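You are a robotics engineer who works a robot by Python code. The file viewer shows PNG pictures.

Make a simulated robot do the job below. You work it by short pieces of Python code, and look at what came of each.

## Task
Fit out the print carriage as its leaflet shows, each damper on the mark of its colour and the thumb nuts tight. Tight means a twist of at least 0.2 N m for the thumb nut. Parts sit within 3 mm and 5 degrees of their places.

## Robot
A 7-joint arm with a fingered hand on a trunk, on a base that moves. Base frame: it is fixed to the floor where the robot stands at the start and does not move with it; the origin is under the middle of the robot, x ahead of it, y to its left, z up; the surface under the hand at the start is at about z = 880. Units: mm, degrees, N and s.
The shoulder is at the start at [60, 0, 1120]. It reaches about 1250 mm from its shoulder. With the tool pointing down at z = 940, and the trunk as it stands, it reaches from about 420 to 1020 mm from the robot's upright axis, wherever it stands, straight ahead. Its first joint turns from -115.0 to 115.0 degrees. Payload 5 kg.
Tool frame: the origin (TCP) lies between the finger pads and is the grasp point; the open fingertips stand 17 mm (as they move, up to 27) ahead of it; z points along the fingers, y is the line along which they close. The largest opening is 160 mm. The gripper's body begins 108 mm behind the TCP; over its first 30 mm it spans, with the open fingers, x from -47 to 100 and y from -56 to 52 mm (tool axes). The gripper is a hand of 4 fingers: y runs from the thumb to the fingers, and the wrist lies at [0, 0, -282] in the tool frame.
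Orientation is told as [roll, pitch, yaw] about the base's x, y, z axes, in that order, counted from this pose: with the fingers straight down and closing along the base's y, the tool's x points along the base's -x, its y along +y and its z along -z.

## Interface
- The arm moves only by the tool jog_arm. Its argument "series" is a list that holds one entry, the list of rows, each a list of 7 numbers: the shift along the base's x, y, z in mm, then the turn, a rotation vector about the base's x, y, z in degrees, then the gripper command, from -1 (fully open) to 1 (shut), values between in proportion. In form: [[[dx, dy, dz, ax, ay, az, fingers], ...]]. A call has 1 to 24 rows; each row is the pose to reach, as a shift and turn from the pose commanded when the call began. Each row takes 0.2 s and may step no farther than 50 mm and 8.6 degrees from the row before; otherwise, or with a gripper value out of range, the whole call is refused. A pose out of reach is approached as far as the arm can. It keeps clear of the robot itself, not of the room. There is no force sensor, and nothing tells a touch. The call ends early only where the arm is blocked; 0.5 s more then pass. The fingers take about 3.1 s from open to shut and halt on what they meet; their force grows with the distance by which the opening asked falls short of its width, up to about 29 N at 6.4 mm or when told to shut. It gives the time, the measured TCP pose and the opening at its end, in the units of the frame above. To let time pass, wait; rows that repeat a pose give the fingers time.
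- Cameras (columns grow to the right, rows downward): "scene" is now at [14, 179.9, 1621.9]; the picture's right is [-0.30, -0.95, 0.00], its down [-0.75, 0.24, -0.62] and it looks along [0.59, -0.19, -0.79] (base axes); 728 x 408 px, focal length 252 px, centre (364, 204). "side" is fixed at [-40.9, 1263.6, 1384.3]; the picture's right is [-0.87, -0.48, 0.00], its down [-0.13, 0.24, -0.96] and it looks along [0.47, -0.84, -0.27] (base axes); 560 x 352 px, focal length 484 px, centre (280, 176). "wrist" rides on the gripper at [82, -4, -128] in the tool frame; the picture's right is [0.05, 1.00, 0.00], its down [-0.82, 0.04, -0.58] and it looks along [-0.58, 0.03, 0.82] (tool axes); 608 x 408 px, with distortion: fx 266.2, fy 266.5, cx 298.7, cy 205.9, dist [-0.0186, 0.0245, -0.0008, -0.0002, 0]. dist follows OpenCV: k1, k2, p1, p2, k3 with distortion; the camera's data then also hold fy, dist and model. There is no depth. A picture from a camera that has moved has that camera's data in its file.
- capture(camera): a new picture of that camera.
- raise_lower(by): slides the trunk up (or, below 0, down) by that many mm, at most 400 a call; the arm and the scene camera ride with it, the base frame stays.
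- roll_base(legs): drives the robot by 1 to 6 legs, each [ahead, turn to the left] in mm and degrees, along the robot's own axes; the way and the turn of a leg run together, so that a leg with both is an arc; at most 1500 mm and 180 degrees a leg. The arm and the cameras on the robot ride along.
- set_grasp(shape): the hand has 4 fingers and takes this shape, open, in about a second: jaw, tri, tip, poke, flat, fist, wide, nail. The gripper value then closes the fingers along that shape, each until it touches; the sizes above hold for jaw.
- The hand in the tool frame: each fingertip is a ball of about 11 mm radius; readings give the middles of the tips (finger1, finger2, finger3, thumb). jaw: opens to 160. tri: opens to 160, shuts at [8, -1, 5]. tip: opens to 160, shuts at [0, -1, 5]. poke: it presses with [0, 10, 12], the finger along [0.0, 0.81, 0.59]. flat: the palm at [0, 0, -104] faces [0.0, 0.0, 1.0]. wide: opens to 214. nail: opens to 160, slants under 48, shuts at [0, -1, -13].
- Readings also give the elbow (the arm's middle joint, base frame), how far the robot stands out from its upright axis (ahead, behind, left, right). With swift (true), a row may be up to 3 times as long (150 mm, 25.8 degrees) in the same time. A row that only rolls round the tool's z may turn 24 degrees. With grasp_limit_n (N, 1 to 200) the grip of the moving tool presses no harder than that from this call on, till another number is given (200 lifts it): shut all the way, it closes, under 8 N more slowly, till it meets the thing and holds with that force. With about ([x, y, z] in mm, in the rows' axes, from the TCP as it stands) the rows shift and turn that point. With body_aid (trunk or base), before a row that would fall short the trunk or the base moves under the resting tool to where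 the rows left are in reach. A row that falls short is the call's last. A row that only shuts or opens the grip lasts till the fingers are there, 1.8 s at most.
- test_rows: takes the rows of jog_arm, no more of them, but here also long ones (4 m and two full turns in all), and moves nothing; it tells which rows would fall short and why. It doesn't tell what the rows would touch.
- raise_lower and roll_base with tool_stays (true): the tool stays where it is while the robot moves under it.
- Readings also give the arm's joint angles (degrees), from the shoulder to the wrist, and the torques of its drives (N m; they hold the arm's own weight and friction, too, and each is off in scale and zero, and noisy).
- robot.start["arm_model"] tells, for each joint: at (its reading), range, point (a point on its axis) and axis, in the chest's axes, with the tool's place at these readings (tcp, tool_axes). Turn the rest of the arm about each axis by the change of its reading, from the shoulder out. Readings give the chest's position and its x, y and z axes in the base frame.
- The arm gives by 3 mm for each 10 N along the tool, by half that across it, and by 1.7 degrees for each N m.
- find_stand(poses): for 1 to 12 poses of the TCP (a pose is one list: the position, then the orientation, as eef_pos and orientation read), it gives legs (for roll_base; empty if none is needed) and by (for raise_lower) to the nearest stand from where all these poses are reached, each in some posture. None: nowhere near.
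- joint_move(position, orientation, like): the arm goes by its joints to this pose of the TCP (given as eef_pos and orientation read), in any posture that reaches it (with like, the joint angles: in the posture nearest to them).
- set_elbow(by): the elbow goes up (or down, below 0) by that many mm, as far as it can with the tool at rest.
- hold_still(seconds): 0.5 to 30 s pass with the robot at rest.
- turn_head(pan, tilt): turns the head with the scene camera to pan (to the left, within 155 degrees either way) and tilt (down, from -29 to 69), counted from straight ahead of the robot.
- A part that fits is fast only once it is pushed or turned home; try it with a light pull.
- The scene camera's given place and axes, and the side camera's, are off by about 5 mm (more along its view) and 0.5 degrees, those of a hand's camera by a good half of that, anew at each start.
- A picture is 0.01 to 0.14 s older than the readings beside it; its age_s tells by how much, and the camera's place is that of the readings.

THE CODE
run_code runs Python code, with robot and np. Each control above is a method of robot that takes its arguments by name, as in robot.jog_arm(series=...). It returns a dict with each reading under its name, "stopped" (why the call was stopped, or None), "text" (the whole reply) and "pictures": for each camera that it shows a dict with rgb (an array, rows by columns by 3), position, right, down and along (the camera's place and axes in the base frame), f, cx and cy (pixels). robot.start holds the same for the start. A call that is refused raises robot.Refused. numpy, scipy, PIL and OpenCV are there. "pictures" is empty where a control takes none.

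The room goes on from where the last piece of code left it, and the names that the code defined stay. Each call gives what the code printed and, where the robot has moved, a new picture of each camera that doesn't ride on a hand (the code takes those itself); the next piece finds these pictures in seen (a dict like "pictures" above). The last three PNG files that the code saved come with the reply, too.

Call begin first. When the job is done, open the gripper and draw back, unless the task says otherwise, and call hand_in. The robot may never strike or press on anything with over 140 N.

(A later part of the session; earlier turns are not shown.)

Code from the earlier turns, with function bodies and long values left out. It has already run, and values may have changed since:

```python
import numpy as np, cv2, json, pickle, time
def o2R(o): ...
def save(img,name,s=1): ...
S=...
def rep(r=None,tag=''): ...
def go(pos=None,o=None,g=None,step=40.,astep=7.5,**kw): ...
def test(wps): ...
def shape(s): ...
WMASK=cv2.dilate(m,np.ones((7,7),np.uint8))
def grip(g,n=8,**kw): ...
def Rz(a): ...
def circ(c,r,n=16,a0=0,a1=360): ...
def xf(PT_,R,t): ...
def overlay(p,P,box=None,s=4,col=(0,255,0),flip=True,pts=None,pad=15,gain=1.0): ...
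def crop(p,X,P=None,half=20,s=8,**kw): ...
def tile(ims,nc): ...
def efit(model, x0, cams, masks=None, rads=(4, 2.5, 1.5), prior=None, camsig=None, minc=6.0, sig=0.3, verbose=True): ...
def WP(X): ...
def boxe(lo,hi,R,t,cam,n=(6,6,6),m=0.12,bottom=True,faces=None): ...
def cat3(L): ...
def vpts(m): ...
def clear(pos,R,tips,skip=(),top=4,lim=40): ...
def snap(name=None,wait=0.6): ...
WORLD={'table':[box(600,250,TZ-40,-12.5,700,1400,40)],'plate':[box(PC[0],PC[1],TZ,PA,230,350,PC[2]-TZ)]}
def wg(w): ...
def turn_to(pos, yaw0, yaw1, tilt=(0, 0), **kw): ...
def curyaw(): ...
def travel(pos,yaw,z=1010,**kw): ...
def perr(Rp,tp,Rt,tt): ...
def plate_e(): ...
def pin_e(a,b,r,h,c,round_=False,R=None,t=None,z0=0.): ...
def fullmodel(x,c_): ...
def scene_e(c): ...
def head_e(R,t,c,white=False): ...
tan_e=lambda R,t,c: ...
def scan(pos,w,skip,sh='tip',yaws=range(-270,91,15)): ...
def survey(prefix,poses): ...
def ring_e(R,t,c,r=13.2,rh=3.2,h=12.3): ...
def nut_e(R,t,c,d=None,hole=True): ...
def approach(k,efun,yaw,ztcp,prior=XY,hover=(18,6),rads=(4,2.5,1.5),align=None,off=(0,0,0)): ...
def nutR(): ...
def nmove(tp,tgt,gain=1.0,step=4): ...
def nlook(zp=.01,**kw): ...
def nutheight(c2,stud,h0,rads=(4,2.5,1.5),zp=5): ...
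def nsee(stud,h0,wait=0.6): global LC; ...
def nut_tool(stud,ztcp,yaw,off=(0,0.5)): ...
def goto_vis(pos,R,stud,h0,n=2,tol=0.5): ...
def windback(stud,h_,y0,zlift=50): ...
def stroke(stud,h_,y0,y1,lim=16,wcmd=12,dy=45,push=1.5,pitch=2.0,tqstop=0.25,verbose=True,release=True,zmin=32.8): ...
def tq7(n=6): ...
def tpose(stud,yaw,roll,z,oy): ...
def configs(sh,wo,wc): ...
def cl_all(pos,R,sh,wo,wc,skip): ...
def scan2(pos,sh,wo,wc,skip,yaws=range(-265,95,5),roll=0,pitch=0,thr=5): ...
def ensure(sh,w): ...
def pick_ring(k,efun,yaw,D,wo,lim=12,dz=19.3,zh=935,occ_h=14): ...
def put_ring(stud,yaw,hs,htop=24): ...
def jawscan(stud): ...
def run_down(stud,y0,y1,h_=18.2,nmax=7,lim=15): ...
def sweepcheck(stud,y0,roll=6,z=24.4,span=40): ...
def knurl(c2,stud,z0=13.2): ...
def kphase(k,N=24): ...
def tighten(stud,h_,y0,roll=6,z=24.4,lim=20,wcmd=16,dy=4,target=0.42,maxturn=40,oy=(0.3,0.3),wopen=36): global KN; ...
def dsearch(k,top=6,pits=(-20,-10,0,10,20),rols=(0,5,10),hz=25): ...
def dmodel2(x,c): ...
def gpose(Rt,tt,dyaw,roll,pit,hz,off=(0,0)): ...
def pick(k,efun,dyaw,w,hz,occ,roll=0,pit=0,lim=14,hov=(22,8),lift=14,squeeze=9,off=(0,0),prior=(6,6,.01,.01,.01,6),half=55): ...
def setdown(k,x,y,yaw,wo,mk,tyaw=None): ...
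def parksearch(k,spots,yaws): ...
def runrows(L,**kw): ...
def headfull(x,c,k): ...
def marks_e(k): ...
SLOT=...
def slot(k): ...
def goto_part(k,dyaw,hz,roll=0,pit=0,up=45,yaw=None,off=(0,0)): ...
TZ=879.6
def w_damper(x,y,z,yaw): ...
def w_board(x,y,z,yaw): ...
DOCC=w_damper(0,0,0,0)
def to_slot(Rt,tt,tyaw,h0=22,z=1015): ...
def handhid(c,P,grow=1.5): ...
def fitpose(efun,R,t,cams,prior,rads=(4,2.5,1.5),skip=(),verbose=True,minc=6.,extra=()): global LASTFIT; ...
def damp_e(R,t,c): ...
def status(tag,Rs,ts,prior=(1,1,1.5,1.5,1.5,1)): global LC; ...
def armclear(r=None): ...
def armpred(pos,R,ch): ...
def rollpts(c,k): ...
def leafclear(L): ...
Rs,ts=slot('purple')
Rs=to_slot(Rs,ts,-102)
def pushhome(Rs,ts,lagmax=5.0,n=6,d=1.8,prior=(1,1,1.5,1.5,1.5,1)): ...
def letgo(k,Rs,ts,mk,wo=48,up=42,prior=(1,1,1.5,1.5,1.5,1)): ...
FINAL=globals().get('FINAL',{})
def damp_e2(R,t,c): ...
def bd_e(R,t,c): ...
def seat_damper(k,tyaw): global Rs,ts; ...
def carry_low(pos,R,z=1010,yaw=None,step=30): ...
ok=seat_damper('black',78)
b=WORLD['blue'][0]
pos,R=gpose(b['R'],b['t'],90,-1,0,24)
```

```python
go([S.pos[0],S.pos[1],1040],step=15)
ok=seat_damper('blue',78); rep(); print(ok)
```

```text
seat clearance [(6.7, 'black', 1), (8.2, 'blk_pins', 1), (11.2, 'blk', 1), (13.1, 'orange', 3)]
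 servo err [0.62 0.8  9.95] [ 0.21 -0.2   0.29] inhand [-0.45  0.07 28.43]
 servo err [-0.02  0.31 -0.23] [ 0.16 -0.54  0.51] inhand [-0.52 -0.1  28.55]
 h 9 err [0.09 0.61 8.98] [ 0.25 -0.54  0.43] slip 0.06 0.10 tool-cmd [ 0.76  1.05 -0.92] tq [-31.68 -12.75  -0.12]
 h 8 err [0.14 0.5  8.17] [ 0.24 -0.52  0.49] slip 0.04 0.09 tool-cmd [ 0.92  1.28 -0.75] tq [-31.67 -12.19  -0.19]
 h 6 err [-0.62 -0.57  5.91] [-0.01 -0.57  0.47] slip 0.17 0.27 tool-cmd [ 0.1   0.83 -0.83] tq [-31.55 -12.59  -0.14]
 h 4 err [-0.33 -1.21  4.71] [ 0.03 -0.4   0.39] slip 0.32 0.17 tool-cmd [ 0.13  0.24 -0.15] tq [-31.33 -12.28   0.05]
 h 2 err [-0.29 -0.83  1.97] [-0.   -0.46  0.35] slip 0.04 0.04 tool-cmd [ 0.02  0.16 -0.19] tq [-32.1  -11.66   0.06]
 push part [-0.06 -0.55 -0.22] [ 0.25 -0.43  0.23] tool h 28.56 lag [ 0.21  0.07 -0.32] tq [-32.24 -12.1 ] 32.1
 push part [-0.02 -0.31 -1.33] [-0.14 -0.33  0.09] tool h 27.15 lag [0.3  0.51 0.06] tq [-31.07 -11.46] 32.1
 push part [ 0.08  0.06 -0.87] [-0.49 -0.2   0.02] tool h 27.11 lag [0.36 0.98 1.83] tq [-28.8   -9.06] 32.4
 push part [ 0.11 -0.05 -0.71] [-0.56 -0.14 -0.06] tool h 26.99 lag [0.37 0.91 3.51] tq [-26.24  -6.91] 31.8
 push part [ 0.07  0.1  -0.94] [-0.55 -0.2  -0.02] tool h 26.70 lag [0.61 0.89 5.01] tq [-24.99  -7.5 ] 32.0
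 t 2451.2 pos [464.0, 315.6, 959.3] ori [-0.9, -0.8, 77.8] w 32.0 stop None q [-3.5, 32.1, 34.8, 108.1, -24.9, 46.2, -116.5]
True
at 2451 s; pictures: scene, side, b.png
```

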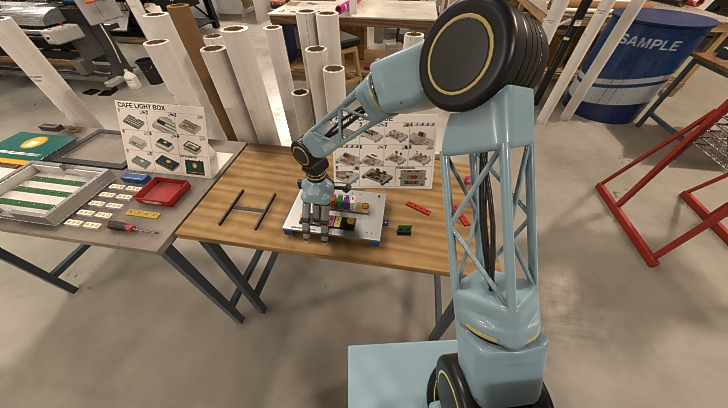

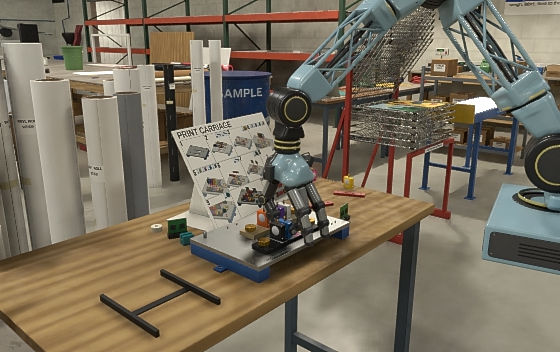

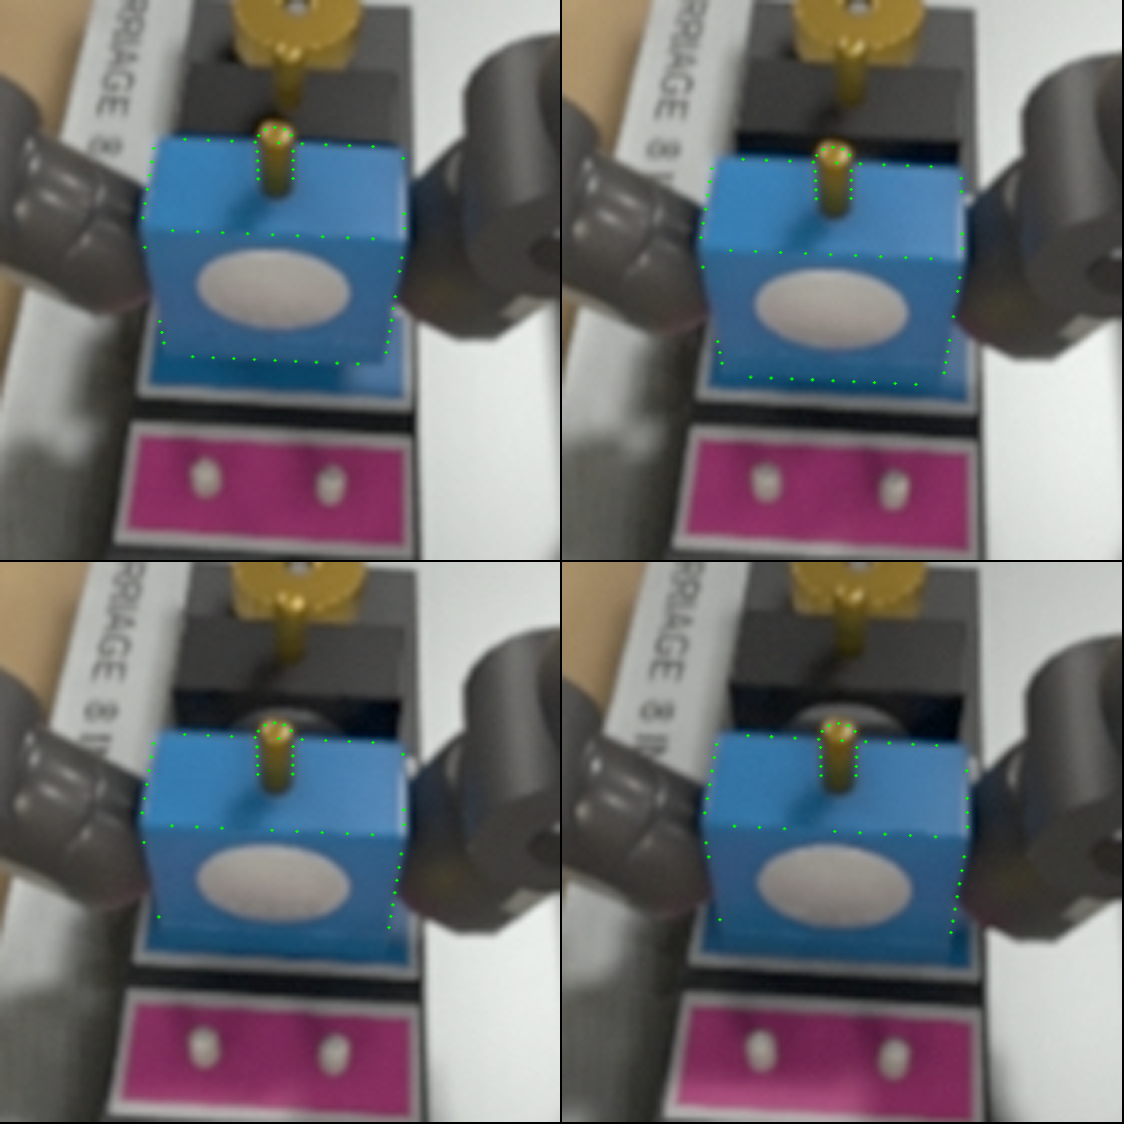

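```python
Rp,tp=letgo('blue',Rs,ts,w_damper,wo=45,prior=(.5,.5,1.5,.5,.7,.7))
go([S.pos[0],S.pos[1],1040]); grip(wg(50),2)
b=WORLD['pink'][0]; pos,R=gpose(b['R'],b['t'],90,0,0,24); print(cl_all(pos,R,'tip',50,33,('pink','table')),armpred(pos,R,S.last['chest position']))
travel([500,-50,1040],30,z=1040); travel([560,-290,1040],-10,z=1040)
goto_part('pink',90,24,roll=0,pit=0,up=55,yaw=-10); print(S.last['elbow'],armclear())
R1,t1=pick('pink',damp_e,90,36,24,DOCC,roll=0,pit=0,lim=16); rep()
```

```text
neutral part [ 0.21 -0.2  -0.74] [-1.03 -0.3   0.02] tool h 27.15 lag [0.7  1.08 1.45] tq [-28.4   -9.83] 32.0
 open part [ 0.23 -0.28 -0.61] [-1.04 -0.08 -0.05] tool h 24.90 lag [ 0.6   1.23 -0.79] tq [-31.87 -12.32] 46.2
check [ 0.17 -0.11 -0.81] [-0.79 -0.21  0.  ]
(17.0, 'w1', 2) (818, 138.6)
 t 2466.2 pos [679.3, -296.4, 962.0] ori [0.1, 0.1, -9.7] w 50.1 stop None q [27.5, 46.9, 10.9, 72.8, -9.0, 61.3, -96.2]
[272.9, -176.7, 1429.7] 158.0
 at [ 679.88 -294.65  879.6 ] -98.9 n 64
 at [ 680.02 -295.56  879.6 ] -99.7 n 68
 at [ 679.92 -294.66  879.6 ] -99.7 n 68
 grip pose err [ 0.21  0.55 -0.78]
grip 32.2 [[30.2, 103.4, 0.7], [0.0, 24.1, 6.1], [-29.0, 102.9, 2.2], [-0.2, -29.5, 3.8]]
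in hand [-0.21 -0.67 29.12] tilt [0.19 0.1 ] yaw -99.8
lifted  [ 0.12 -1.11 28.92] tilt [-0.39  0.49] yaw -100.5 32.2
 t 2475.6 pos [680.0, -294.7, 923.1] ori [-0.1, 0.1, -10.0] w 32.2 stop None q [27.1, 49.1, 10.5, 74.1, -9.5, 57.8, -95.3]
at 2476 s; pictures: scene, side, a.png, b.png
```

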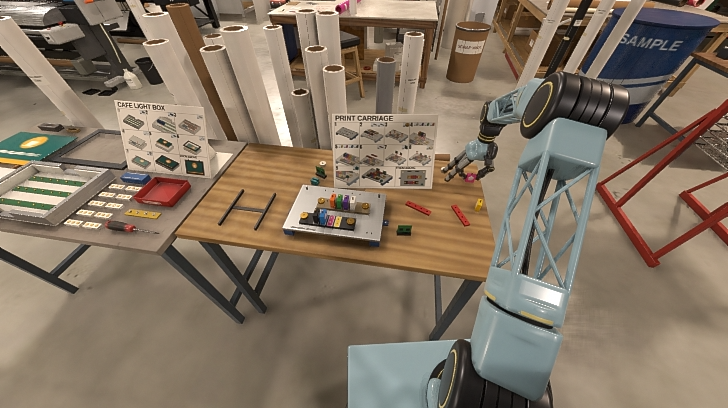

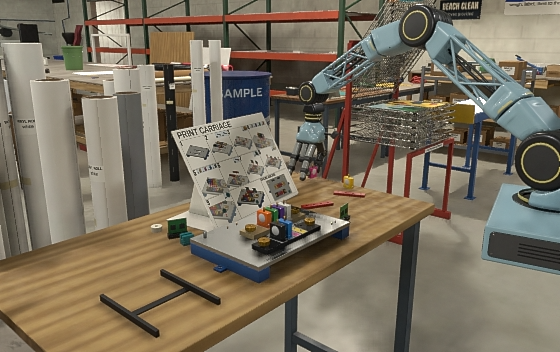

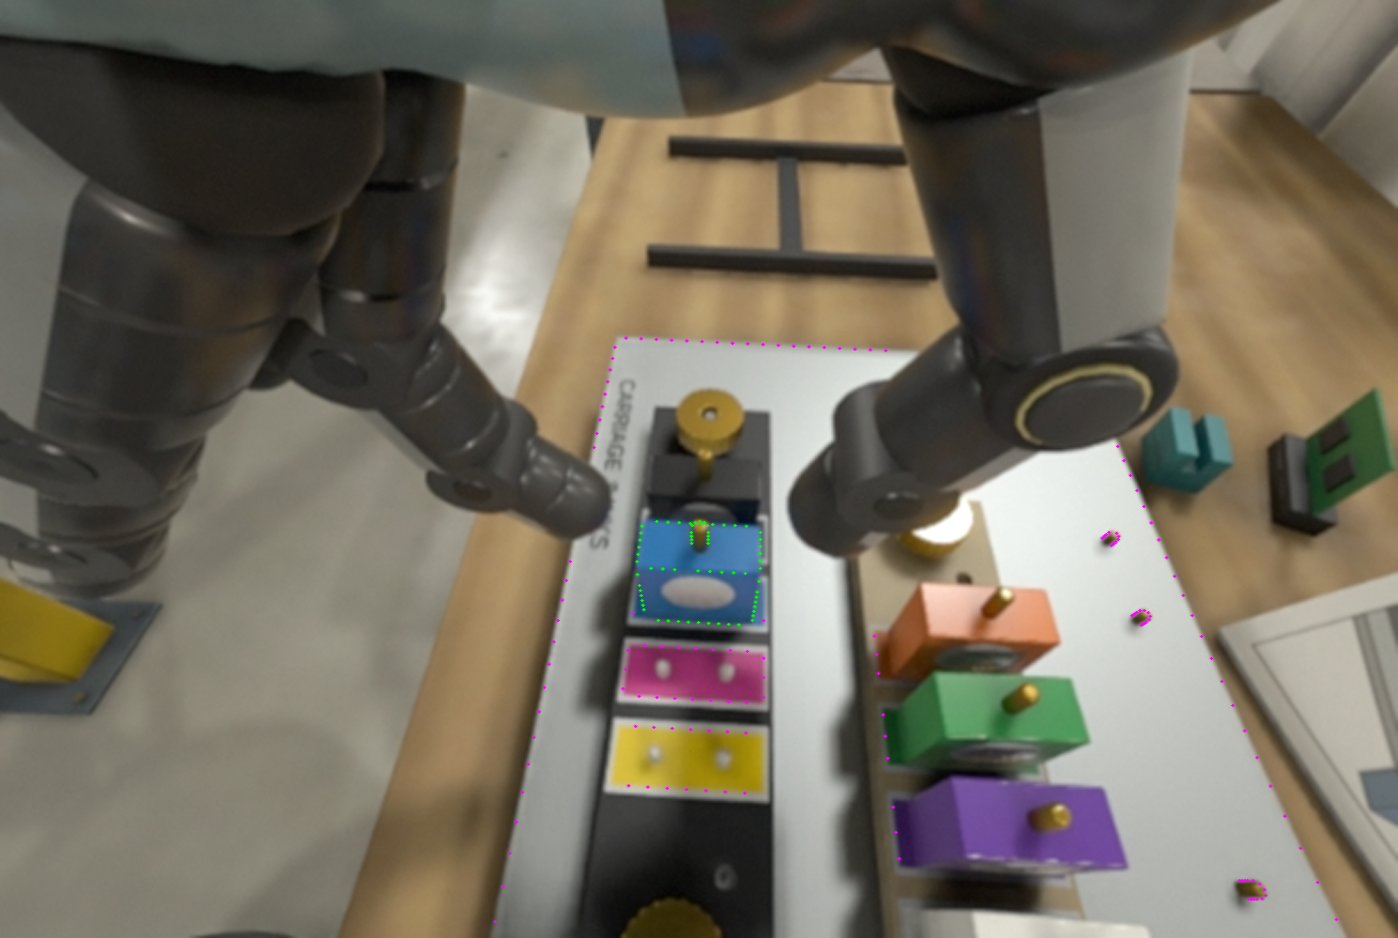

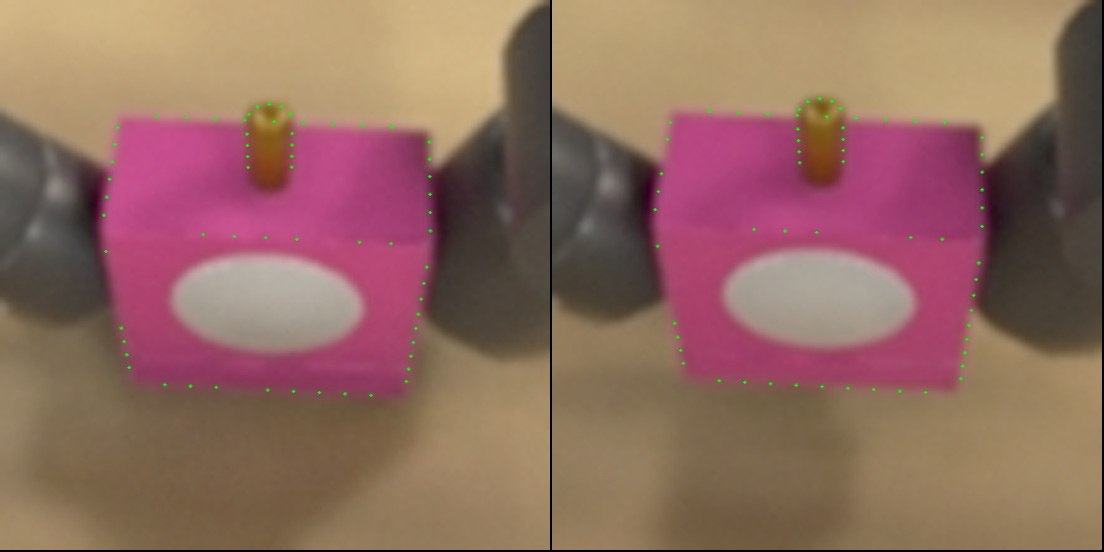

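```python
go([S.pos[0],S.pos[1],1000],step=15); go([560,-280,1030],step=25); go([490,-50,1040],step=30)
ok=seat_damper('pink',78); rep(); print(ok)
```

```text
seat clearance [(7.1, 'blue', 1), (9.6, 'blk_pins', 1), (11.5, 'orange', 3), (12.4, 'blk', 1)]
 servo err [-0.84 -0.53  9.93] [ 0.56 -0.72  0.45] inhand [-0.15 -0.6  29.21]
 servo err [-0.14  0.55  0.55] [-0.27 -0.44  0.53] inhand [-0.21 -0.61 29.32]
 h 9 err [ 0.15 -0.02  9.06] [-0.1  -0.34  0.33] slip 0.06 0.26 tool-cmd [-0.47 -0.58 -0.06] tq [-31.18 -12.5   -0.15]
 h 8 err [0.19 0.2  7.86] [-0.2  -0.24  0.49] slip 0.05 0.16 tool-cmd [-0.24 -0.4  -0.21] tq [-31.45 -12.31  -0.06]
 h 6 err [0.11 0.42 6.52] [-0.07 -0.12  0.48] slip 0.08 0.17 tool-cmd [-0.06 -0.12  0.3 ] tq [-31.46 -12.19  -0.09]
 h 4 err [ 0.42 -0.37  4.05] [-0.23 -0.17  0.46] slip 0.20 0.18 tool-cmd [ 0.16 -0.61  0.31] tq [-30.88 -12.13  -0.1 ]
 h 2 err [ 0.45 -0.21  2.22] [-0.49 -0.22  0.52] slip 0.09 0.20 tool-cmd [ 0.38 -0.52  0.53] tq [-31.92 -11.85  -0.02]
 push part [ 0.51 -0.01  0.36] [-0.52 -0.05  0.34] tool h 29.77 lag [ 0.56 -0.38  0.6 ] tq [-31.26 -12.26] 31.0
 push part [ 0.54  0.07 -1.06] [-0.67 -0.07  0.25] tool h 28.23 lag [ 0.6  -0.18  0.86] tq [-30.8  -11.73] 31.0
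 push part [ 0.08 -0.   -0.68] [-0.41 -0.09  0.12] tool h 28.12 lag [ 0.17 -0.22  2.55] tq [-28.31 -10.39] 31.1
 push part [ 0.07  0.17 -0.89] [-0.43 -0.15  0.15] tool h 27.72 lag [ 0.27 -0.22  3.95] tq [-27.08  -8.88] 30.8
 push part [ 0.07  0.07 -0.81] [-0.39 -0.04  0.34] tool h 27.56 lag [ 0.19 -0.4   5.44] tq [-24.43  -6.88] 31.0
 t 2499.0 pos [459.8, 292.0, 959.3] ori [0.8, 0.2, 77.6] w 31.0 stop None q [-1.2, 31.5, 35.0, 109.1, -23.4, 47.4, -119.1]
True
at 2499 s; pictures: scene, side, b.png
```

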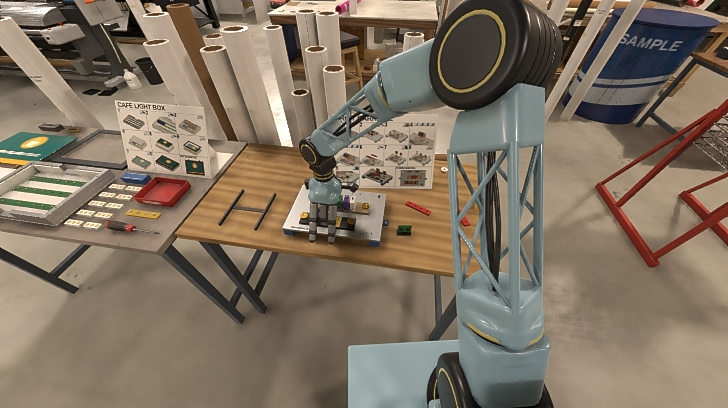

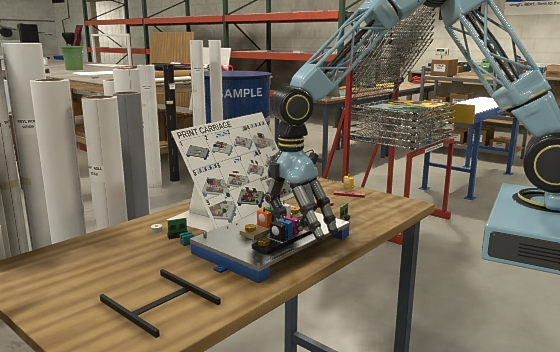

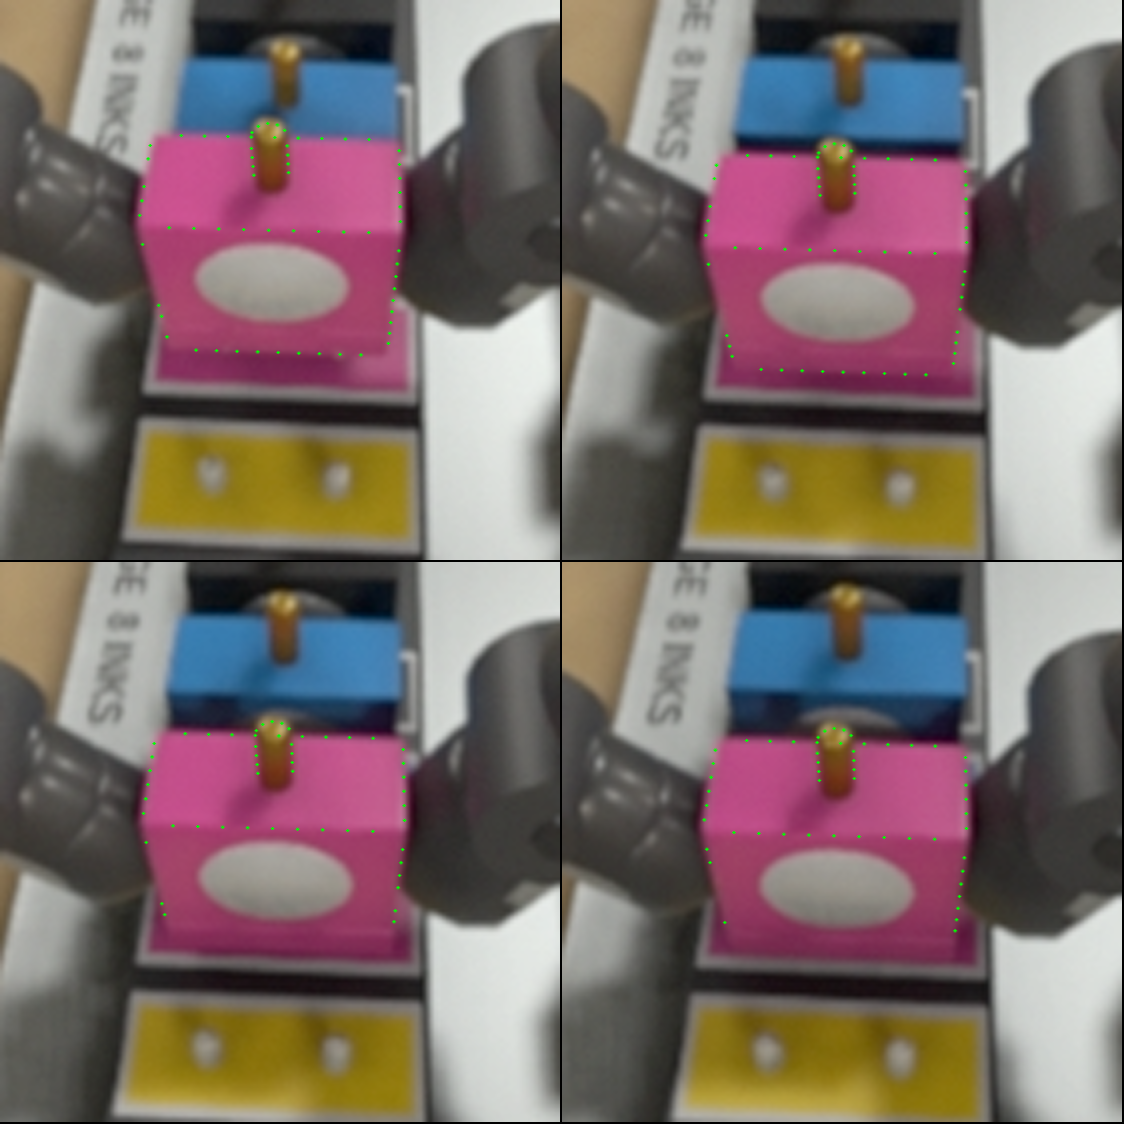

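```python
Rp,tp=letgo('pink',Rs,ts,w_damper,wo=45,prior=(.5,.5,1.5,.5,.7,.7))
go([S.pos[0],S.pos[1],1040]); grip(wg(50),2)
b=WORLD['yellow'][0]; pos,R=gpose(b['R'],b['t'],-90,0,0,24); print(cl_all(pos,R,'tip',50,33,('yellow','table')))
travel([480,-50,1040],0,z=1040); travel([520,-280,1030],-117,z=1030)
goto_part('yellow',-90,24,roll=0,pit=0,up=55,yaw=-117); print(S.last['elbow'],armclear())
R1,t1=pick('yellow',damp_e,-90,36,24,DOCC,roll=0,pit=0,lim=16); rep()
```

```text
neutral part [ 0.13 -0.28 -0.66] [-0.66 -0.29  0.04] tool h 28.15 lag [ 0.   -0.26  1.6 ] tq [-29.63  -9.61] 31.3
 open part [ 0.07 -0.2  -0.96] [-0.93 -0.24  0.4 ] tool h 26.59 lag [-0.94 -0.03  0.03] tq [-31.68 -11.64] 44.0
check [ 0.03 -0.22 -0.75] [-0.71 -0.07  0.03]
(40, '', 0)
 t 2514.8 pos [532.0, -283.0, 963.3] ori [-0.1, -0.4, -117.2] w 48.6 stop None q [17.8, 32.3, -9.0, 99.9, 5.9, 48.4, -2.3]
[209.2, -98.3, 1521.2] 251.0
 at [ 532.52 -283.75  879.6 ] -26.6 n 69
 at [ 531.76 -283.75  879.6 ] -26.7 n 69
 at [ 531.87 -282.86  879.6 ] -26.9 n 70
 grip pose err [ 0.47 -0.06 -0.15]
grip 32.4 [[29.7, 100.4, 2.1], [-0.7, 25.8, 6.1], [-29.7, 101.7, 1.8], [0.3, -27.8, 4.3]]
in hand [-0.87  0.62 28.61] tilt [-0.45 -0.03] yaw -26.8
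lifted  [-0.75  0.65 28.5 ] tilt [-0.32 -0.27] yaw -26.7 32.4
 t 2524.6 pos [532.8, -283.3, 922.8] ori [-0.3, 0.1, -116.8] w 32.4 stop None q [18.6, 35.3, -8.2, 100.6, 6.7, 44.9, -3.5]
at 2525 s; pictures: scene, side, a.png, b.png
```

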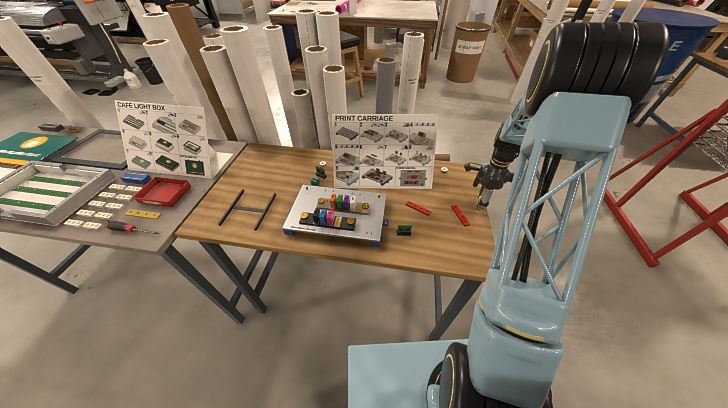

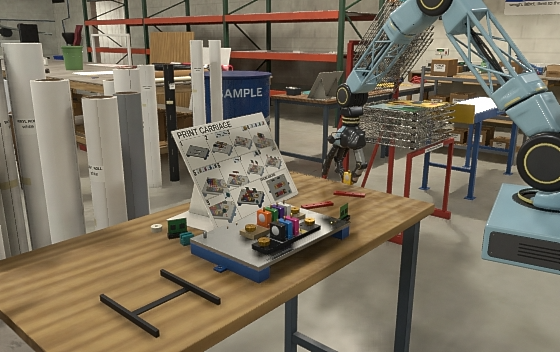

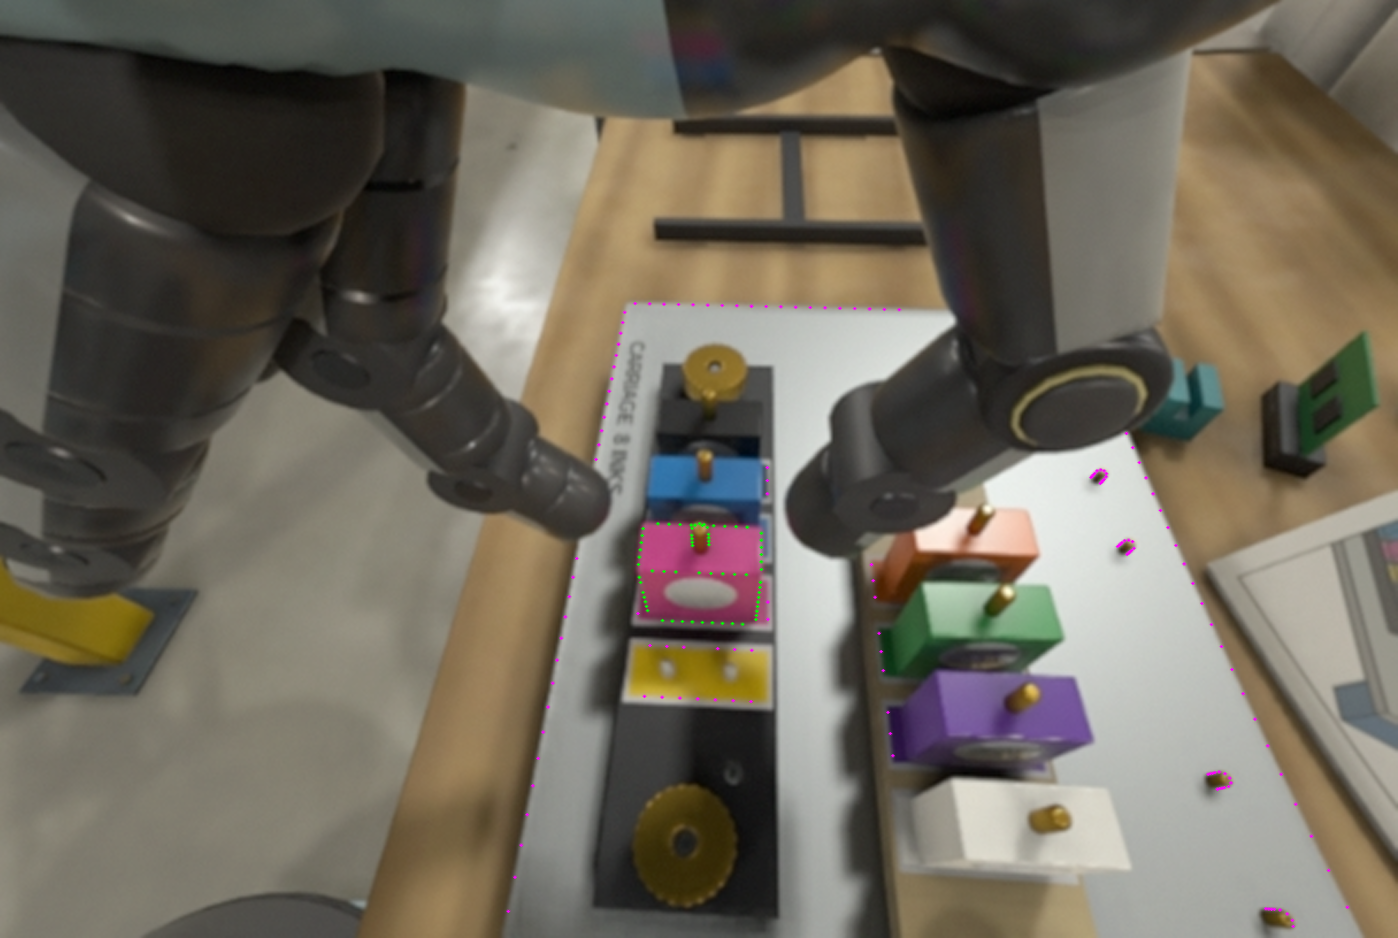

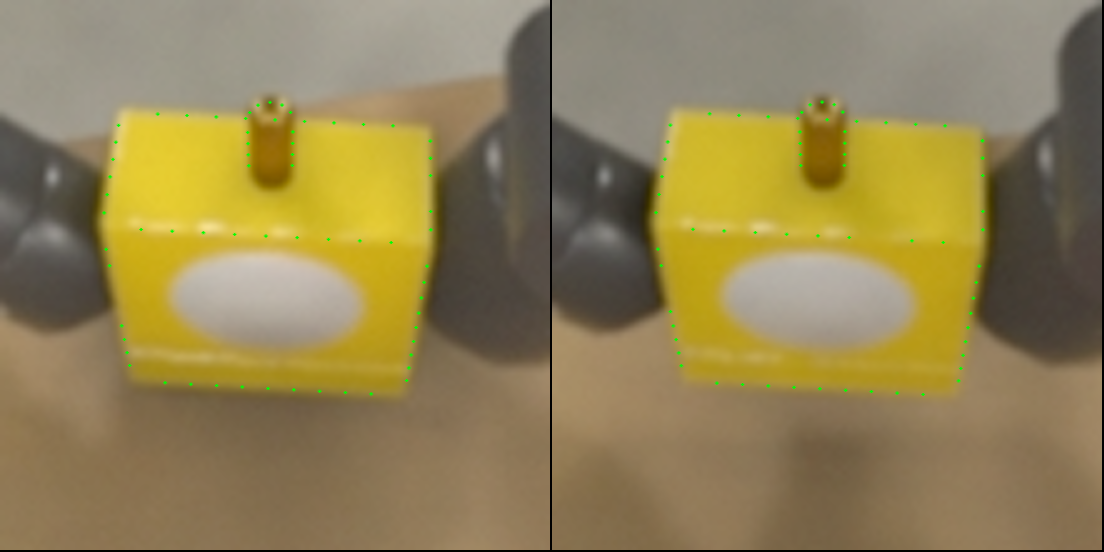

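```python
go([S.pos[0],S.pos[1],1000],step=15); go([490,-150,1040],step=25); turn_to([480,0,1040],curyaw(),-20,astep=7)
ok=seat_damper('yellow',78); rep(); print(ok)
```

```text
seat clearance [(7.0, 'pink', 1), (9.1, 'blk_pins', 1), (11.5, 'blk', 1), (12.0, 'green', 3)]
 servo err [ 2.77 -0.24 10.82] [-0.12 -1.17 -0.16] inhand [-0.6   0.44 28.61]
 servo err [ 0.05 -0.21 -0.43] [-0.13 -0.65  0.53] inhand [-0.68  0.21 28.69]
 h 9 err [0.14 0.11 9.48] [-0.08 -0.59  0.54] slip 0.07 0.07 tool-cmd [ 2.26 -0.84  0.07] tq [-30.47 -12.54  -0.15]
 h 8 err [0.28 0.26 8.25] [ 0.01 -0.61  0.4 ] slip 0.03 0.18 tool-cmd [ 2.5  -0.69  0.3 ] tq [-30.23 -12.4   -0.16]
 h 6 err [-0.71  0.38  5.57] [-0.08 -0.59  0.57] slip 0.06 0.21 tool-cmd [ 1.79 -0.22 -0.15] tq [-30.14 -12.24  -0.06]
 h 4 err [-0.44 -0.5   3.83] [-0.09 -0.48  0.44] slip 0.19 0.19 tool-cmd [ 1.7  -0.75 -0.31] tq [-30.36 -11.68   0.07]
 h 2 err [-0.37 -0.23  1.89] [-0.13 -0.65  0.44] slip 0.10 0.14 tool-cmd [ 1.51 -0.71 -0.42] tq [-29.51 -12.19  -0.08]
 push part [-0.21 -0.04  0.28] [-0.26 -0.67  0.37] tool h 28.91 lag [ 1.7  -0.48 -0.26] tq [-30.23 -11.94] 31.4
 push part [ 0.14  0.11 -1.  ] [-0.24 -0.47  0.45] tool h 27.40 lag [ 2.1  -0.41  0.04] tq [-28.63 -10.19] 31.4
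 push part [ 0.1   0.01 -0.94] [-0.31 -0.34  0.48] tool h 27.18 lag [ 1.99 -0.36  1.61] tq [-27.18  -8.34] 31.4
 push part [ 0.07  0.06 -0.93] [-0.36 -0.35  0.49] tool h 27.04 lag [ 1.97 -0.31  3.27] tq [-26.12  -7.88] 31.4
 push part [ 0.04  0.08 -1.01] [-0.37 -0.36  0.48] tool h 26.61 lag [ 2.01 -0.29  4.64] tq [-24.1   -6.58] 31.8
 push part [ 0.07  0.07 -1.03] [-0.36 -0.4   0.48] tool h 26.54 lag [ 2.03 -0.3   5.53] tq [-23.46  -6.46] 32.0
 t 2549.9 pos [452.7, 268.1, 959.3] ori [0.0, -0.1, 78.0] w 32.0 stop None q [0.1, 29.4, 33.7, 112.1, -22.5, 45.0, -121.8]
True
at 2550 s; pictures: scene, side, b.png
```

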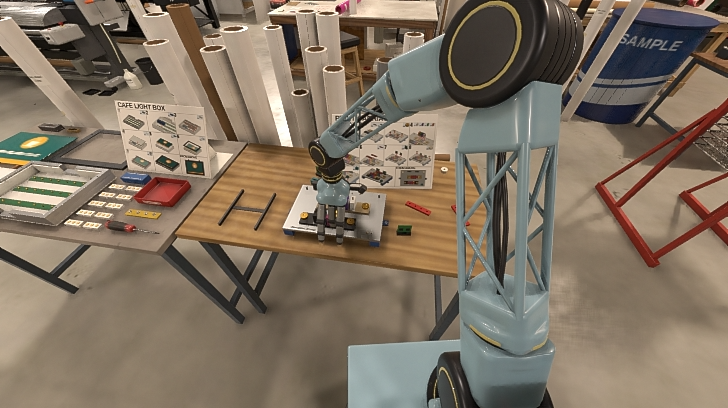

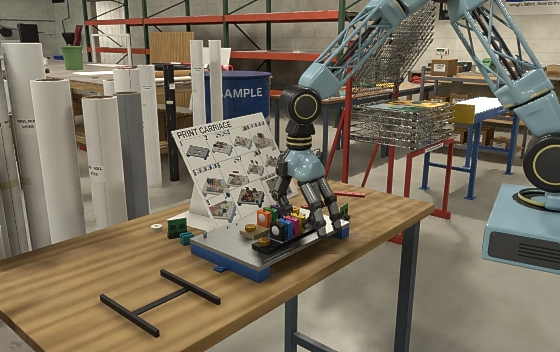

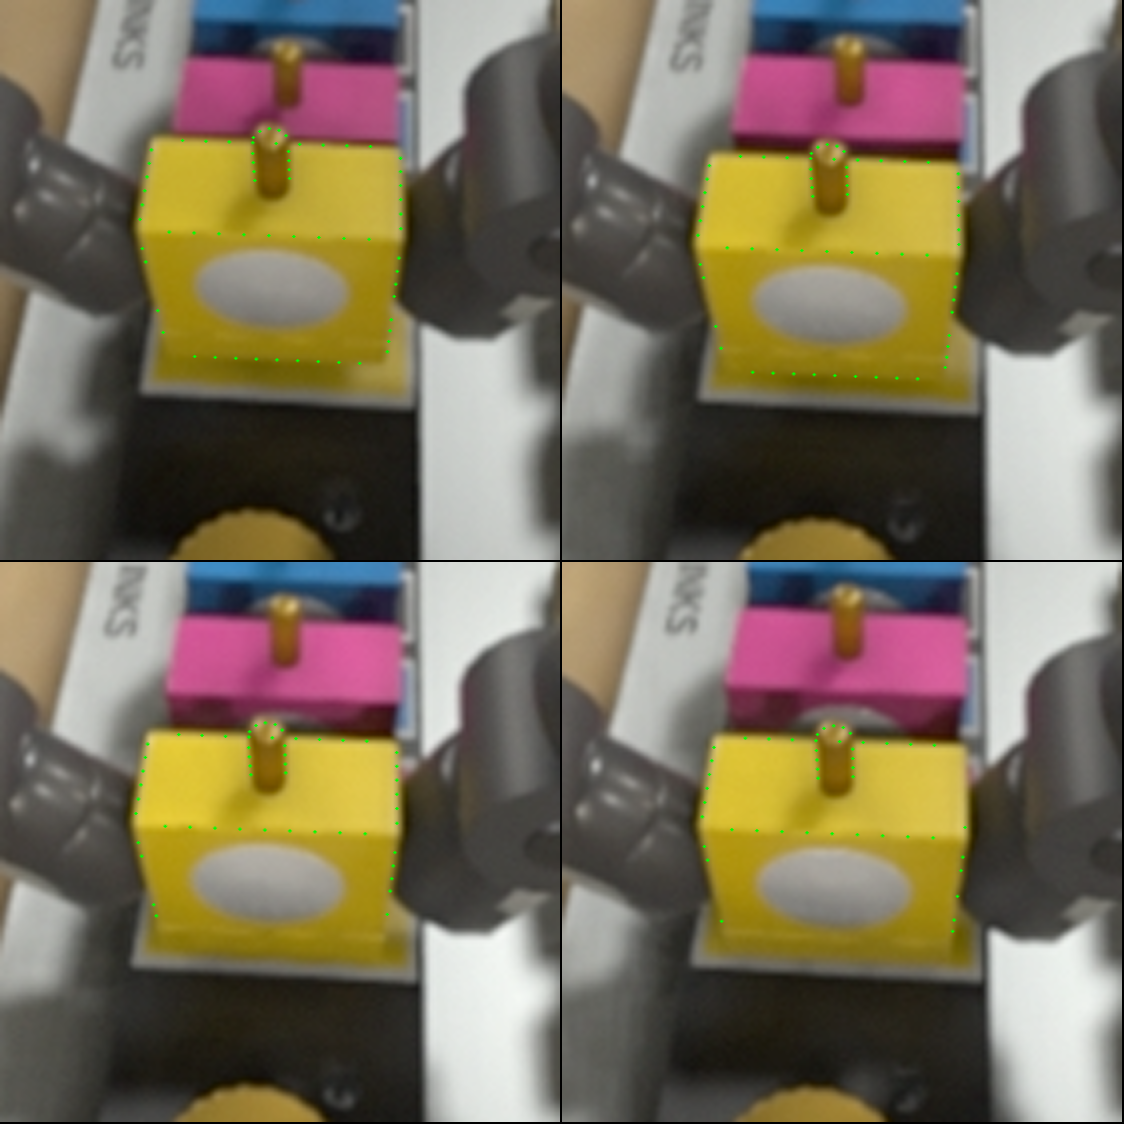

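```python
Rp,tp=letgo('yellow',Rs,ts,w_damper,wo=45,prior=(.5,.5,1.5,.5,.7,.7))
go([S.pos[0],S.pos[1],1050]); shape('wide')
poses=[([480,240,1035],[0,0,78]),([470,280,1035],[0,0,30]),([450,285,1035],[0,0,-12]),([490,300,1035],[0,0,-60]),([500,320,1035],[0,0,-102])]
CD=survey('dm',poses)
DP={}
for k in SLOT:
    Rq,tq=slot(k); Rp,tp=fitpose(damp_e2,Rq,tq,CD,(1,1,2,1,1,1),rads=(3,2,1.5),skip=[k],verbose=False); DP[k]=(Rp,tp)
    print(k,*perr(Rp,tp,Rq,tq),'nipple',WP(tp+Rp@[0,0,44]),[len(l[1]) for l in LASTFIT])
ims=[overlay(c,np.vstack([vpts(damp_e2(*DP[k],c)) for k in ('white','black')]),[130,60,480,350],1.7) for c in CD]
save(tile(ims,3),'b.png'); rep()
```

```text
neutral part [ 0.15 -0.47 -0.73] [-0.87 -0.4   0.39] tool h 27.20 lag [ 1.97 -0.33  1.66] tq [-27.8   -8.68] 32.0
 open part [ 0.25 -0.51 -0.58] [-0.83 -0.46  0.24] tool h 25.78 lag [ 1.09 -0.05  0.24] tq [-30.34 -11.94] 44.6
check [ 0.16 -0.59 -0.14] [-0.96 -0.11  0.4 ]
orange [0.18 0.27 0.28] [-0.04 -0.02 -0.65] nipple [16.56 17.15 56.95] [45, 60, 45, 52, 47]
green [0.08 0.22 0.29] [0.11 0.09 0.85] nipple [16.55 -8.   56.96] [46, 63, 57, 61, 44]
purple [-0.17  0.12  0.21] [-0.05  0.46  0.08] nipple [ 16.61 -32.98  56.88] [47, 60, 41, 59, 45]
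white [-0.36 -0.15 -0.04] [0.08 0.32 0.24] nipple [ 16.33 -58.36  56.63] [47, 57, 64, 59, 43]
black [-0.01  0.11  0.39] [-0.29  0.01  0.14] nipple [-64.42  57.58  57.29] [41, 46, 57, 38, 38]
blue [0.19 0.33 0.16] [ 0.31 -0.15 -0.04] nipple [-64.38  32.35  57.05] [44, 47, 63, 48, 41]
pink [0.   0.42 0.12] [0.4  0.21 0.26] nipple [-64.31   7.37  57.01] [44, 46, 41, 45, 39]
yellow [-0.02  0.28  0.2 ] [0.06 0.27 0.02] nipple [-64.32 -17.51  57.1 ] [48, 50, 63, 43, 48]
 t 2569.0 pos [501.6, 320.2, 1035.8] ori [-0.2, -0.3, -101.7] w 213.4 stop None q [-30.4, 26.6, -1.7, 98.5, 0.8, 55.2, 40.0]
at 2569 s; pictures: scene, side, a.png, b.png
```

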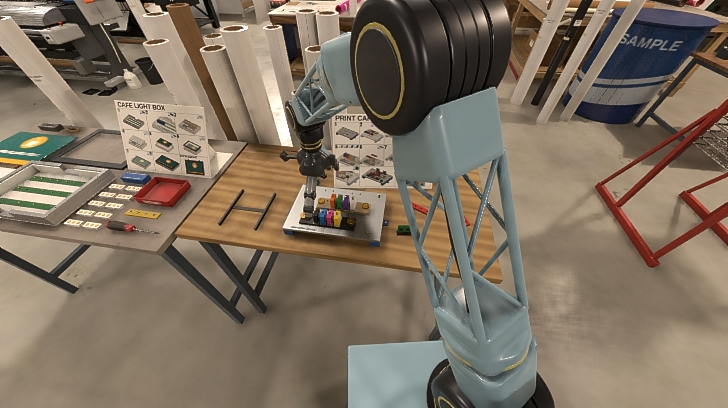

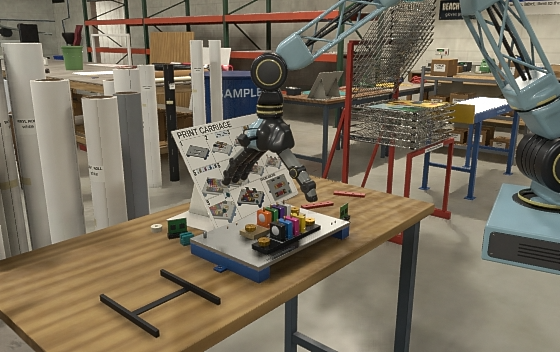

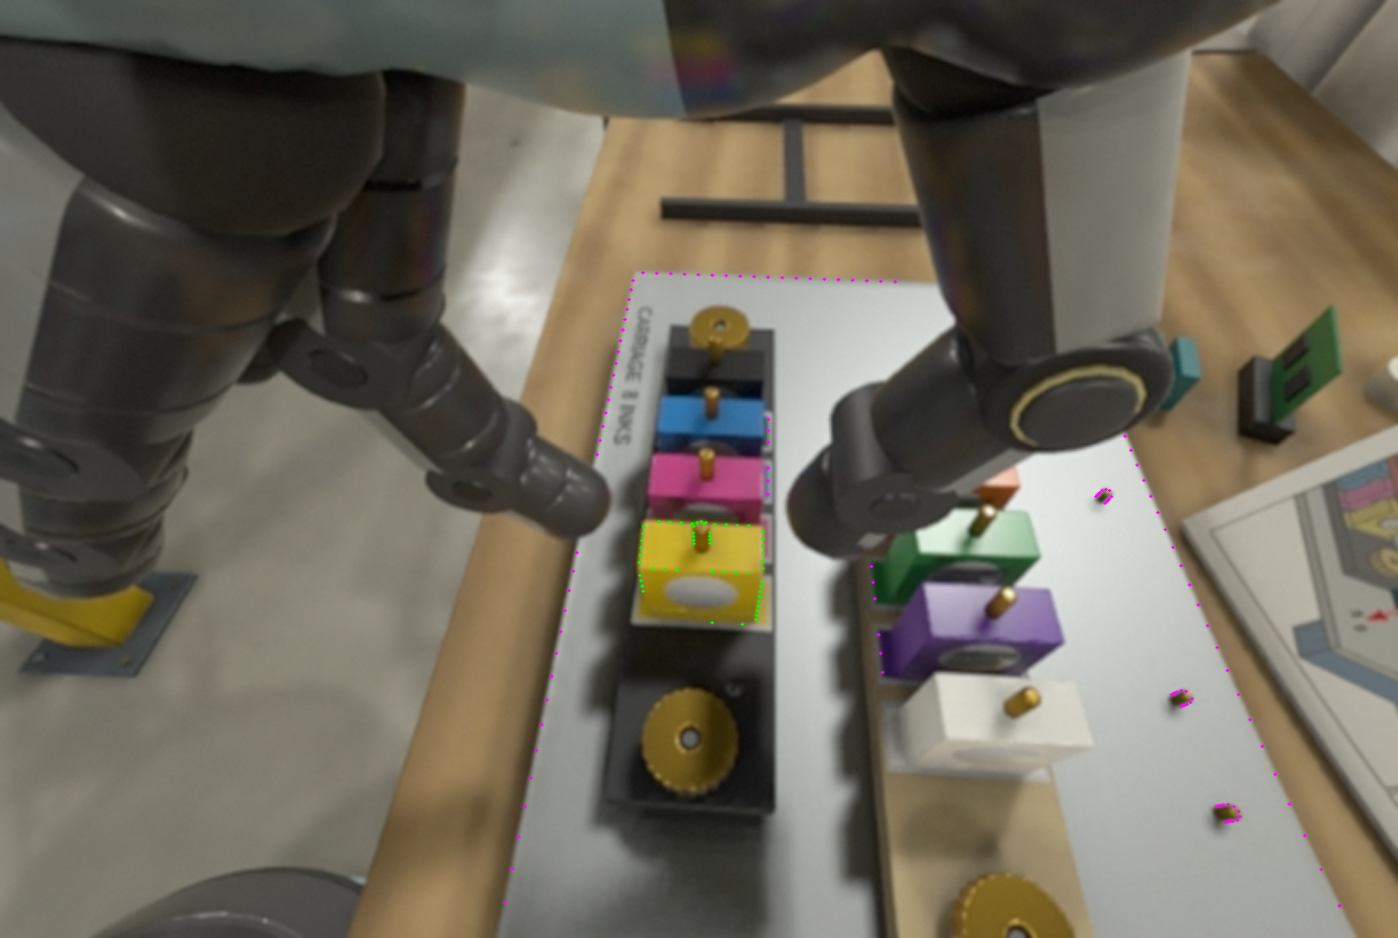

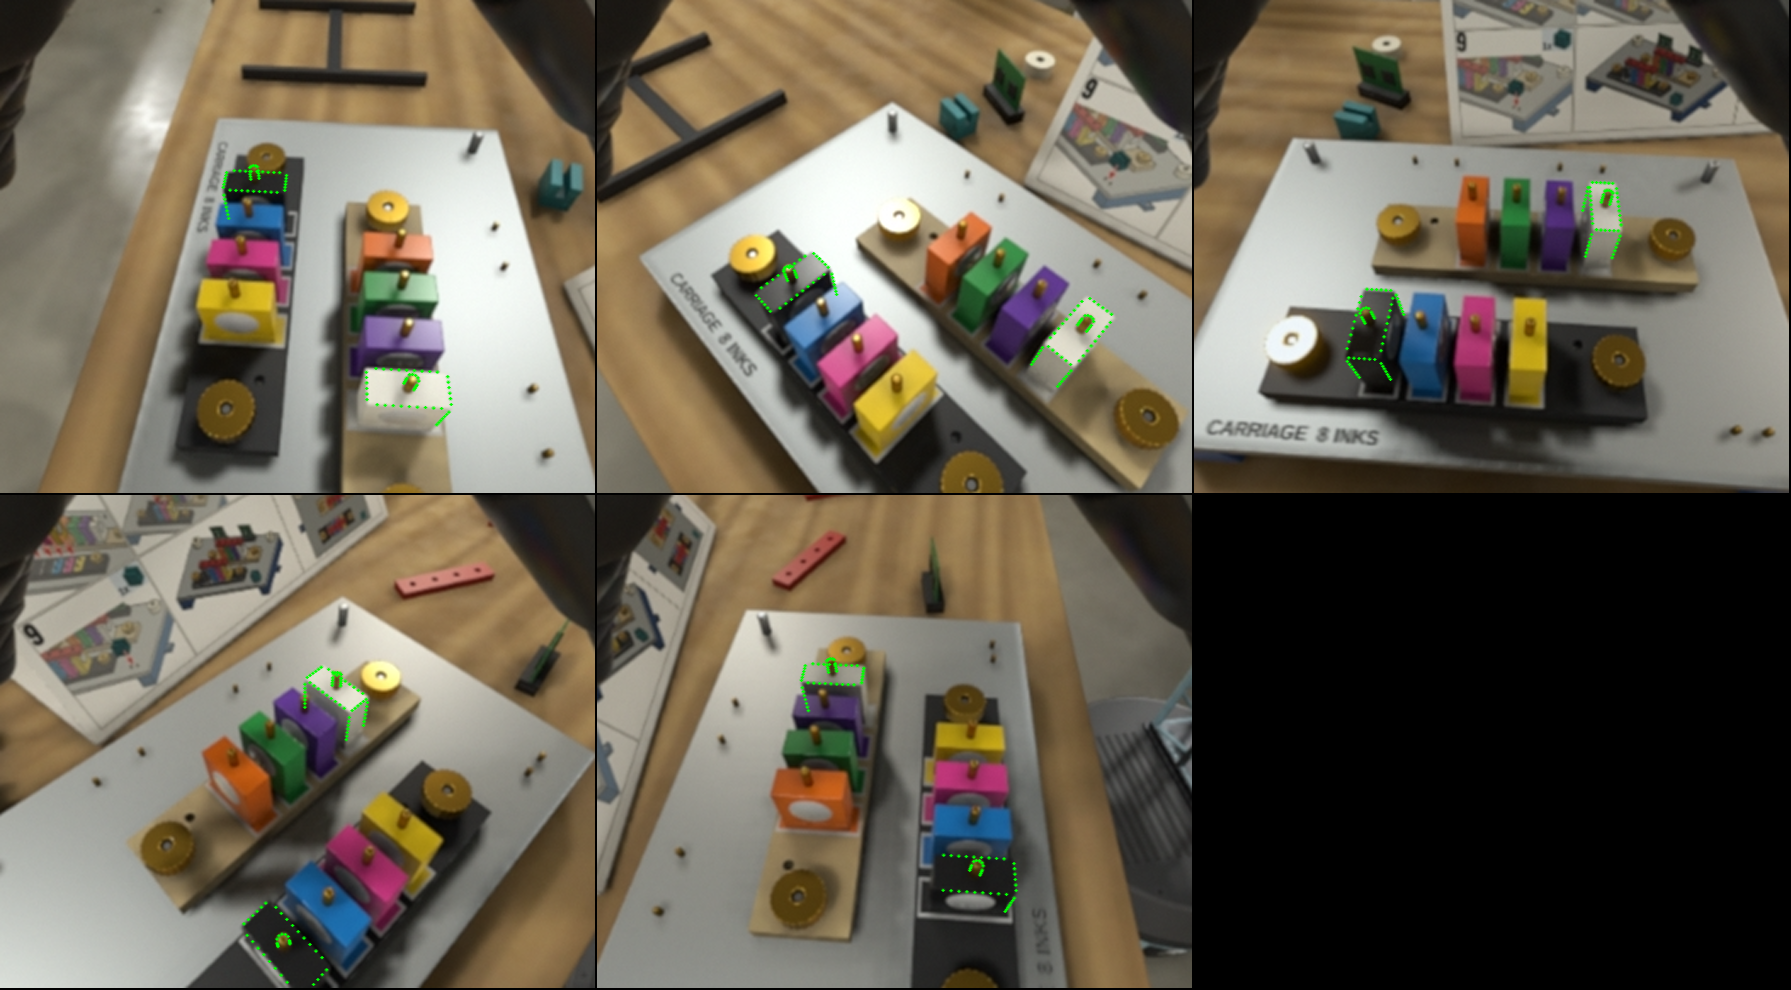

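```python
src='''
BARD=(22,104,9,2.9)
def bar_e(R,t,c,d=None):
    w,l,h,rh=BARD if d is None else d
    L=[boxe([-w/2,-l/2,0],[w/2,l/2,h],R,t,c,(6,22,2),m=0.08)]
    for y in (-37.5,-12.5,12.5,37.5): L.append(xf(circ([0,y,h],rh,10),R,t))
    return cat3(L)
'''
open('h25.py','w').write(src); exec(src)
for k in SLOT: FINAL[k]=(damp_e2,)+DP[k]
go([480,60,1040],[0,0,-80]); CB=[]
for P,o in [([520,-60,965],[0,0,-38]),([510,-70,965],[0,0,-110]),([500,-205,950],[0,0,-78]),([495,-200,950],[0,0,-10]),([530,-215,950],[0,-1,-10])]:
    Rq=o2R(o); print(clear(np.array(P,float),Rq,S.last['fingertips']))
    go([S.pos[0],S.pos[1],max(S.pos[2],985)]); go([P[0],P[1],985],o); go(P,o); c=snap(); c['mask']=WMASK; CB.append(c)
x0=np.r_[WORLD['r1'][0]['t'][:2],WORLD['r1'][0]['yaw'],WORLD['r2'][0]['t'][:2],WORLD['r2'][0]['yaw'],BARD]
def mdl(x,c): return cat3([bar_e(Rz(x[2]),np.r_[x[:2],TZ],c,x[6:]),bar_e(Rz(x[5]),np.r_[x[3:5],TZ],c,x[6:])])
x,cc,sd,E=efit(mdl,x0,CB,[WMASK]*len(CB),prior=[3,3,3,3,3,3,2,2,2,1],camsig=(1,0.1)); print(x,sd)
save(tile([crop(cc[i],np.r_[x[3:5] if i>1 else x[:2],TZ+5],None,85,3.3,gain=1.3) for i in range(5)]+[crop(cc[3],np.r_[x[3:5],TZ+5],vpts(mdl(x,cc[3])),85,3.3,gain=1.3)],3),'a.png')
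```

```text
[]
[]
[]
[]
[]
fit n [243, 190, 122, 156, 178] med [0.07, 0.1, 0.1, 0.11, 0.14]
[ 543.47  -46.51  -37.55  497.14 -202.7   -77.6    21.8   103.85    9.44    3.31] [0.47 0.46 0.07 0.47 0.46 0.06 0.04 0.1  0.07 0.02]
at 2590 s; pictures: scene, side, a.png
```

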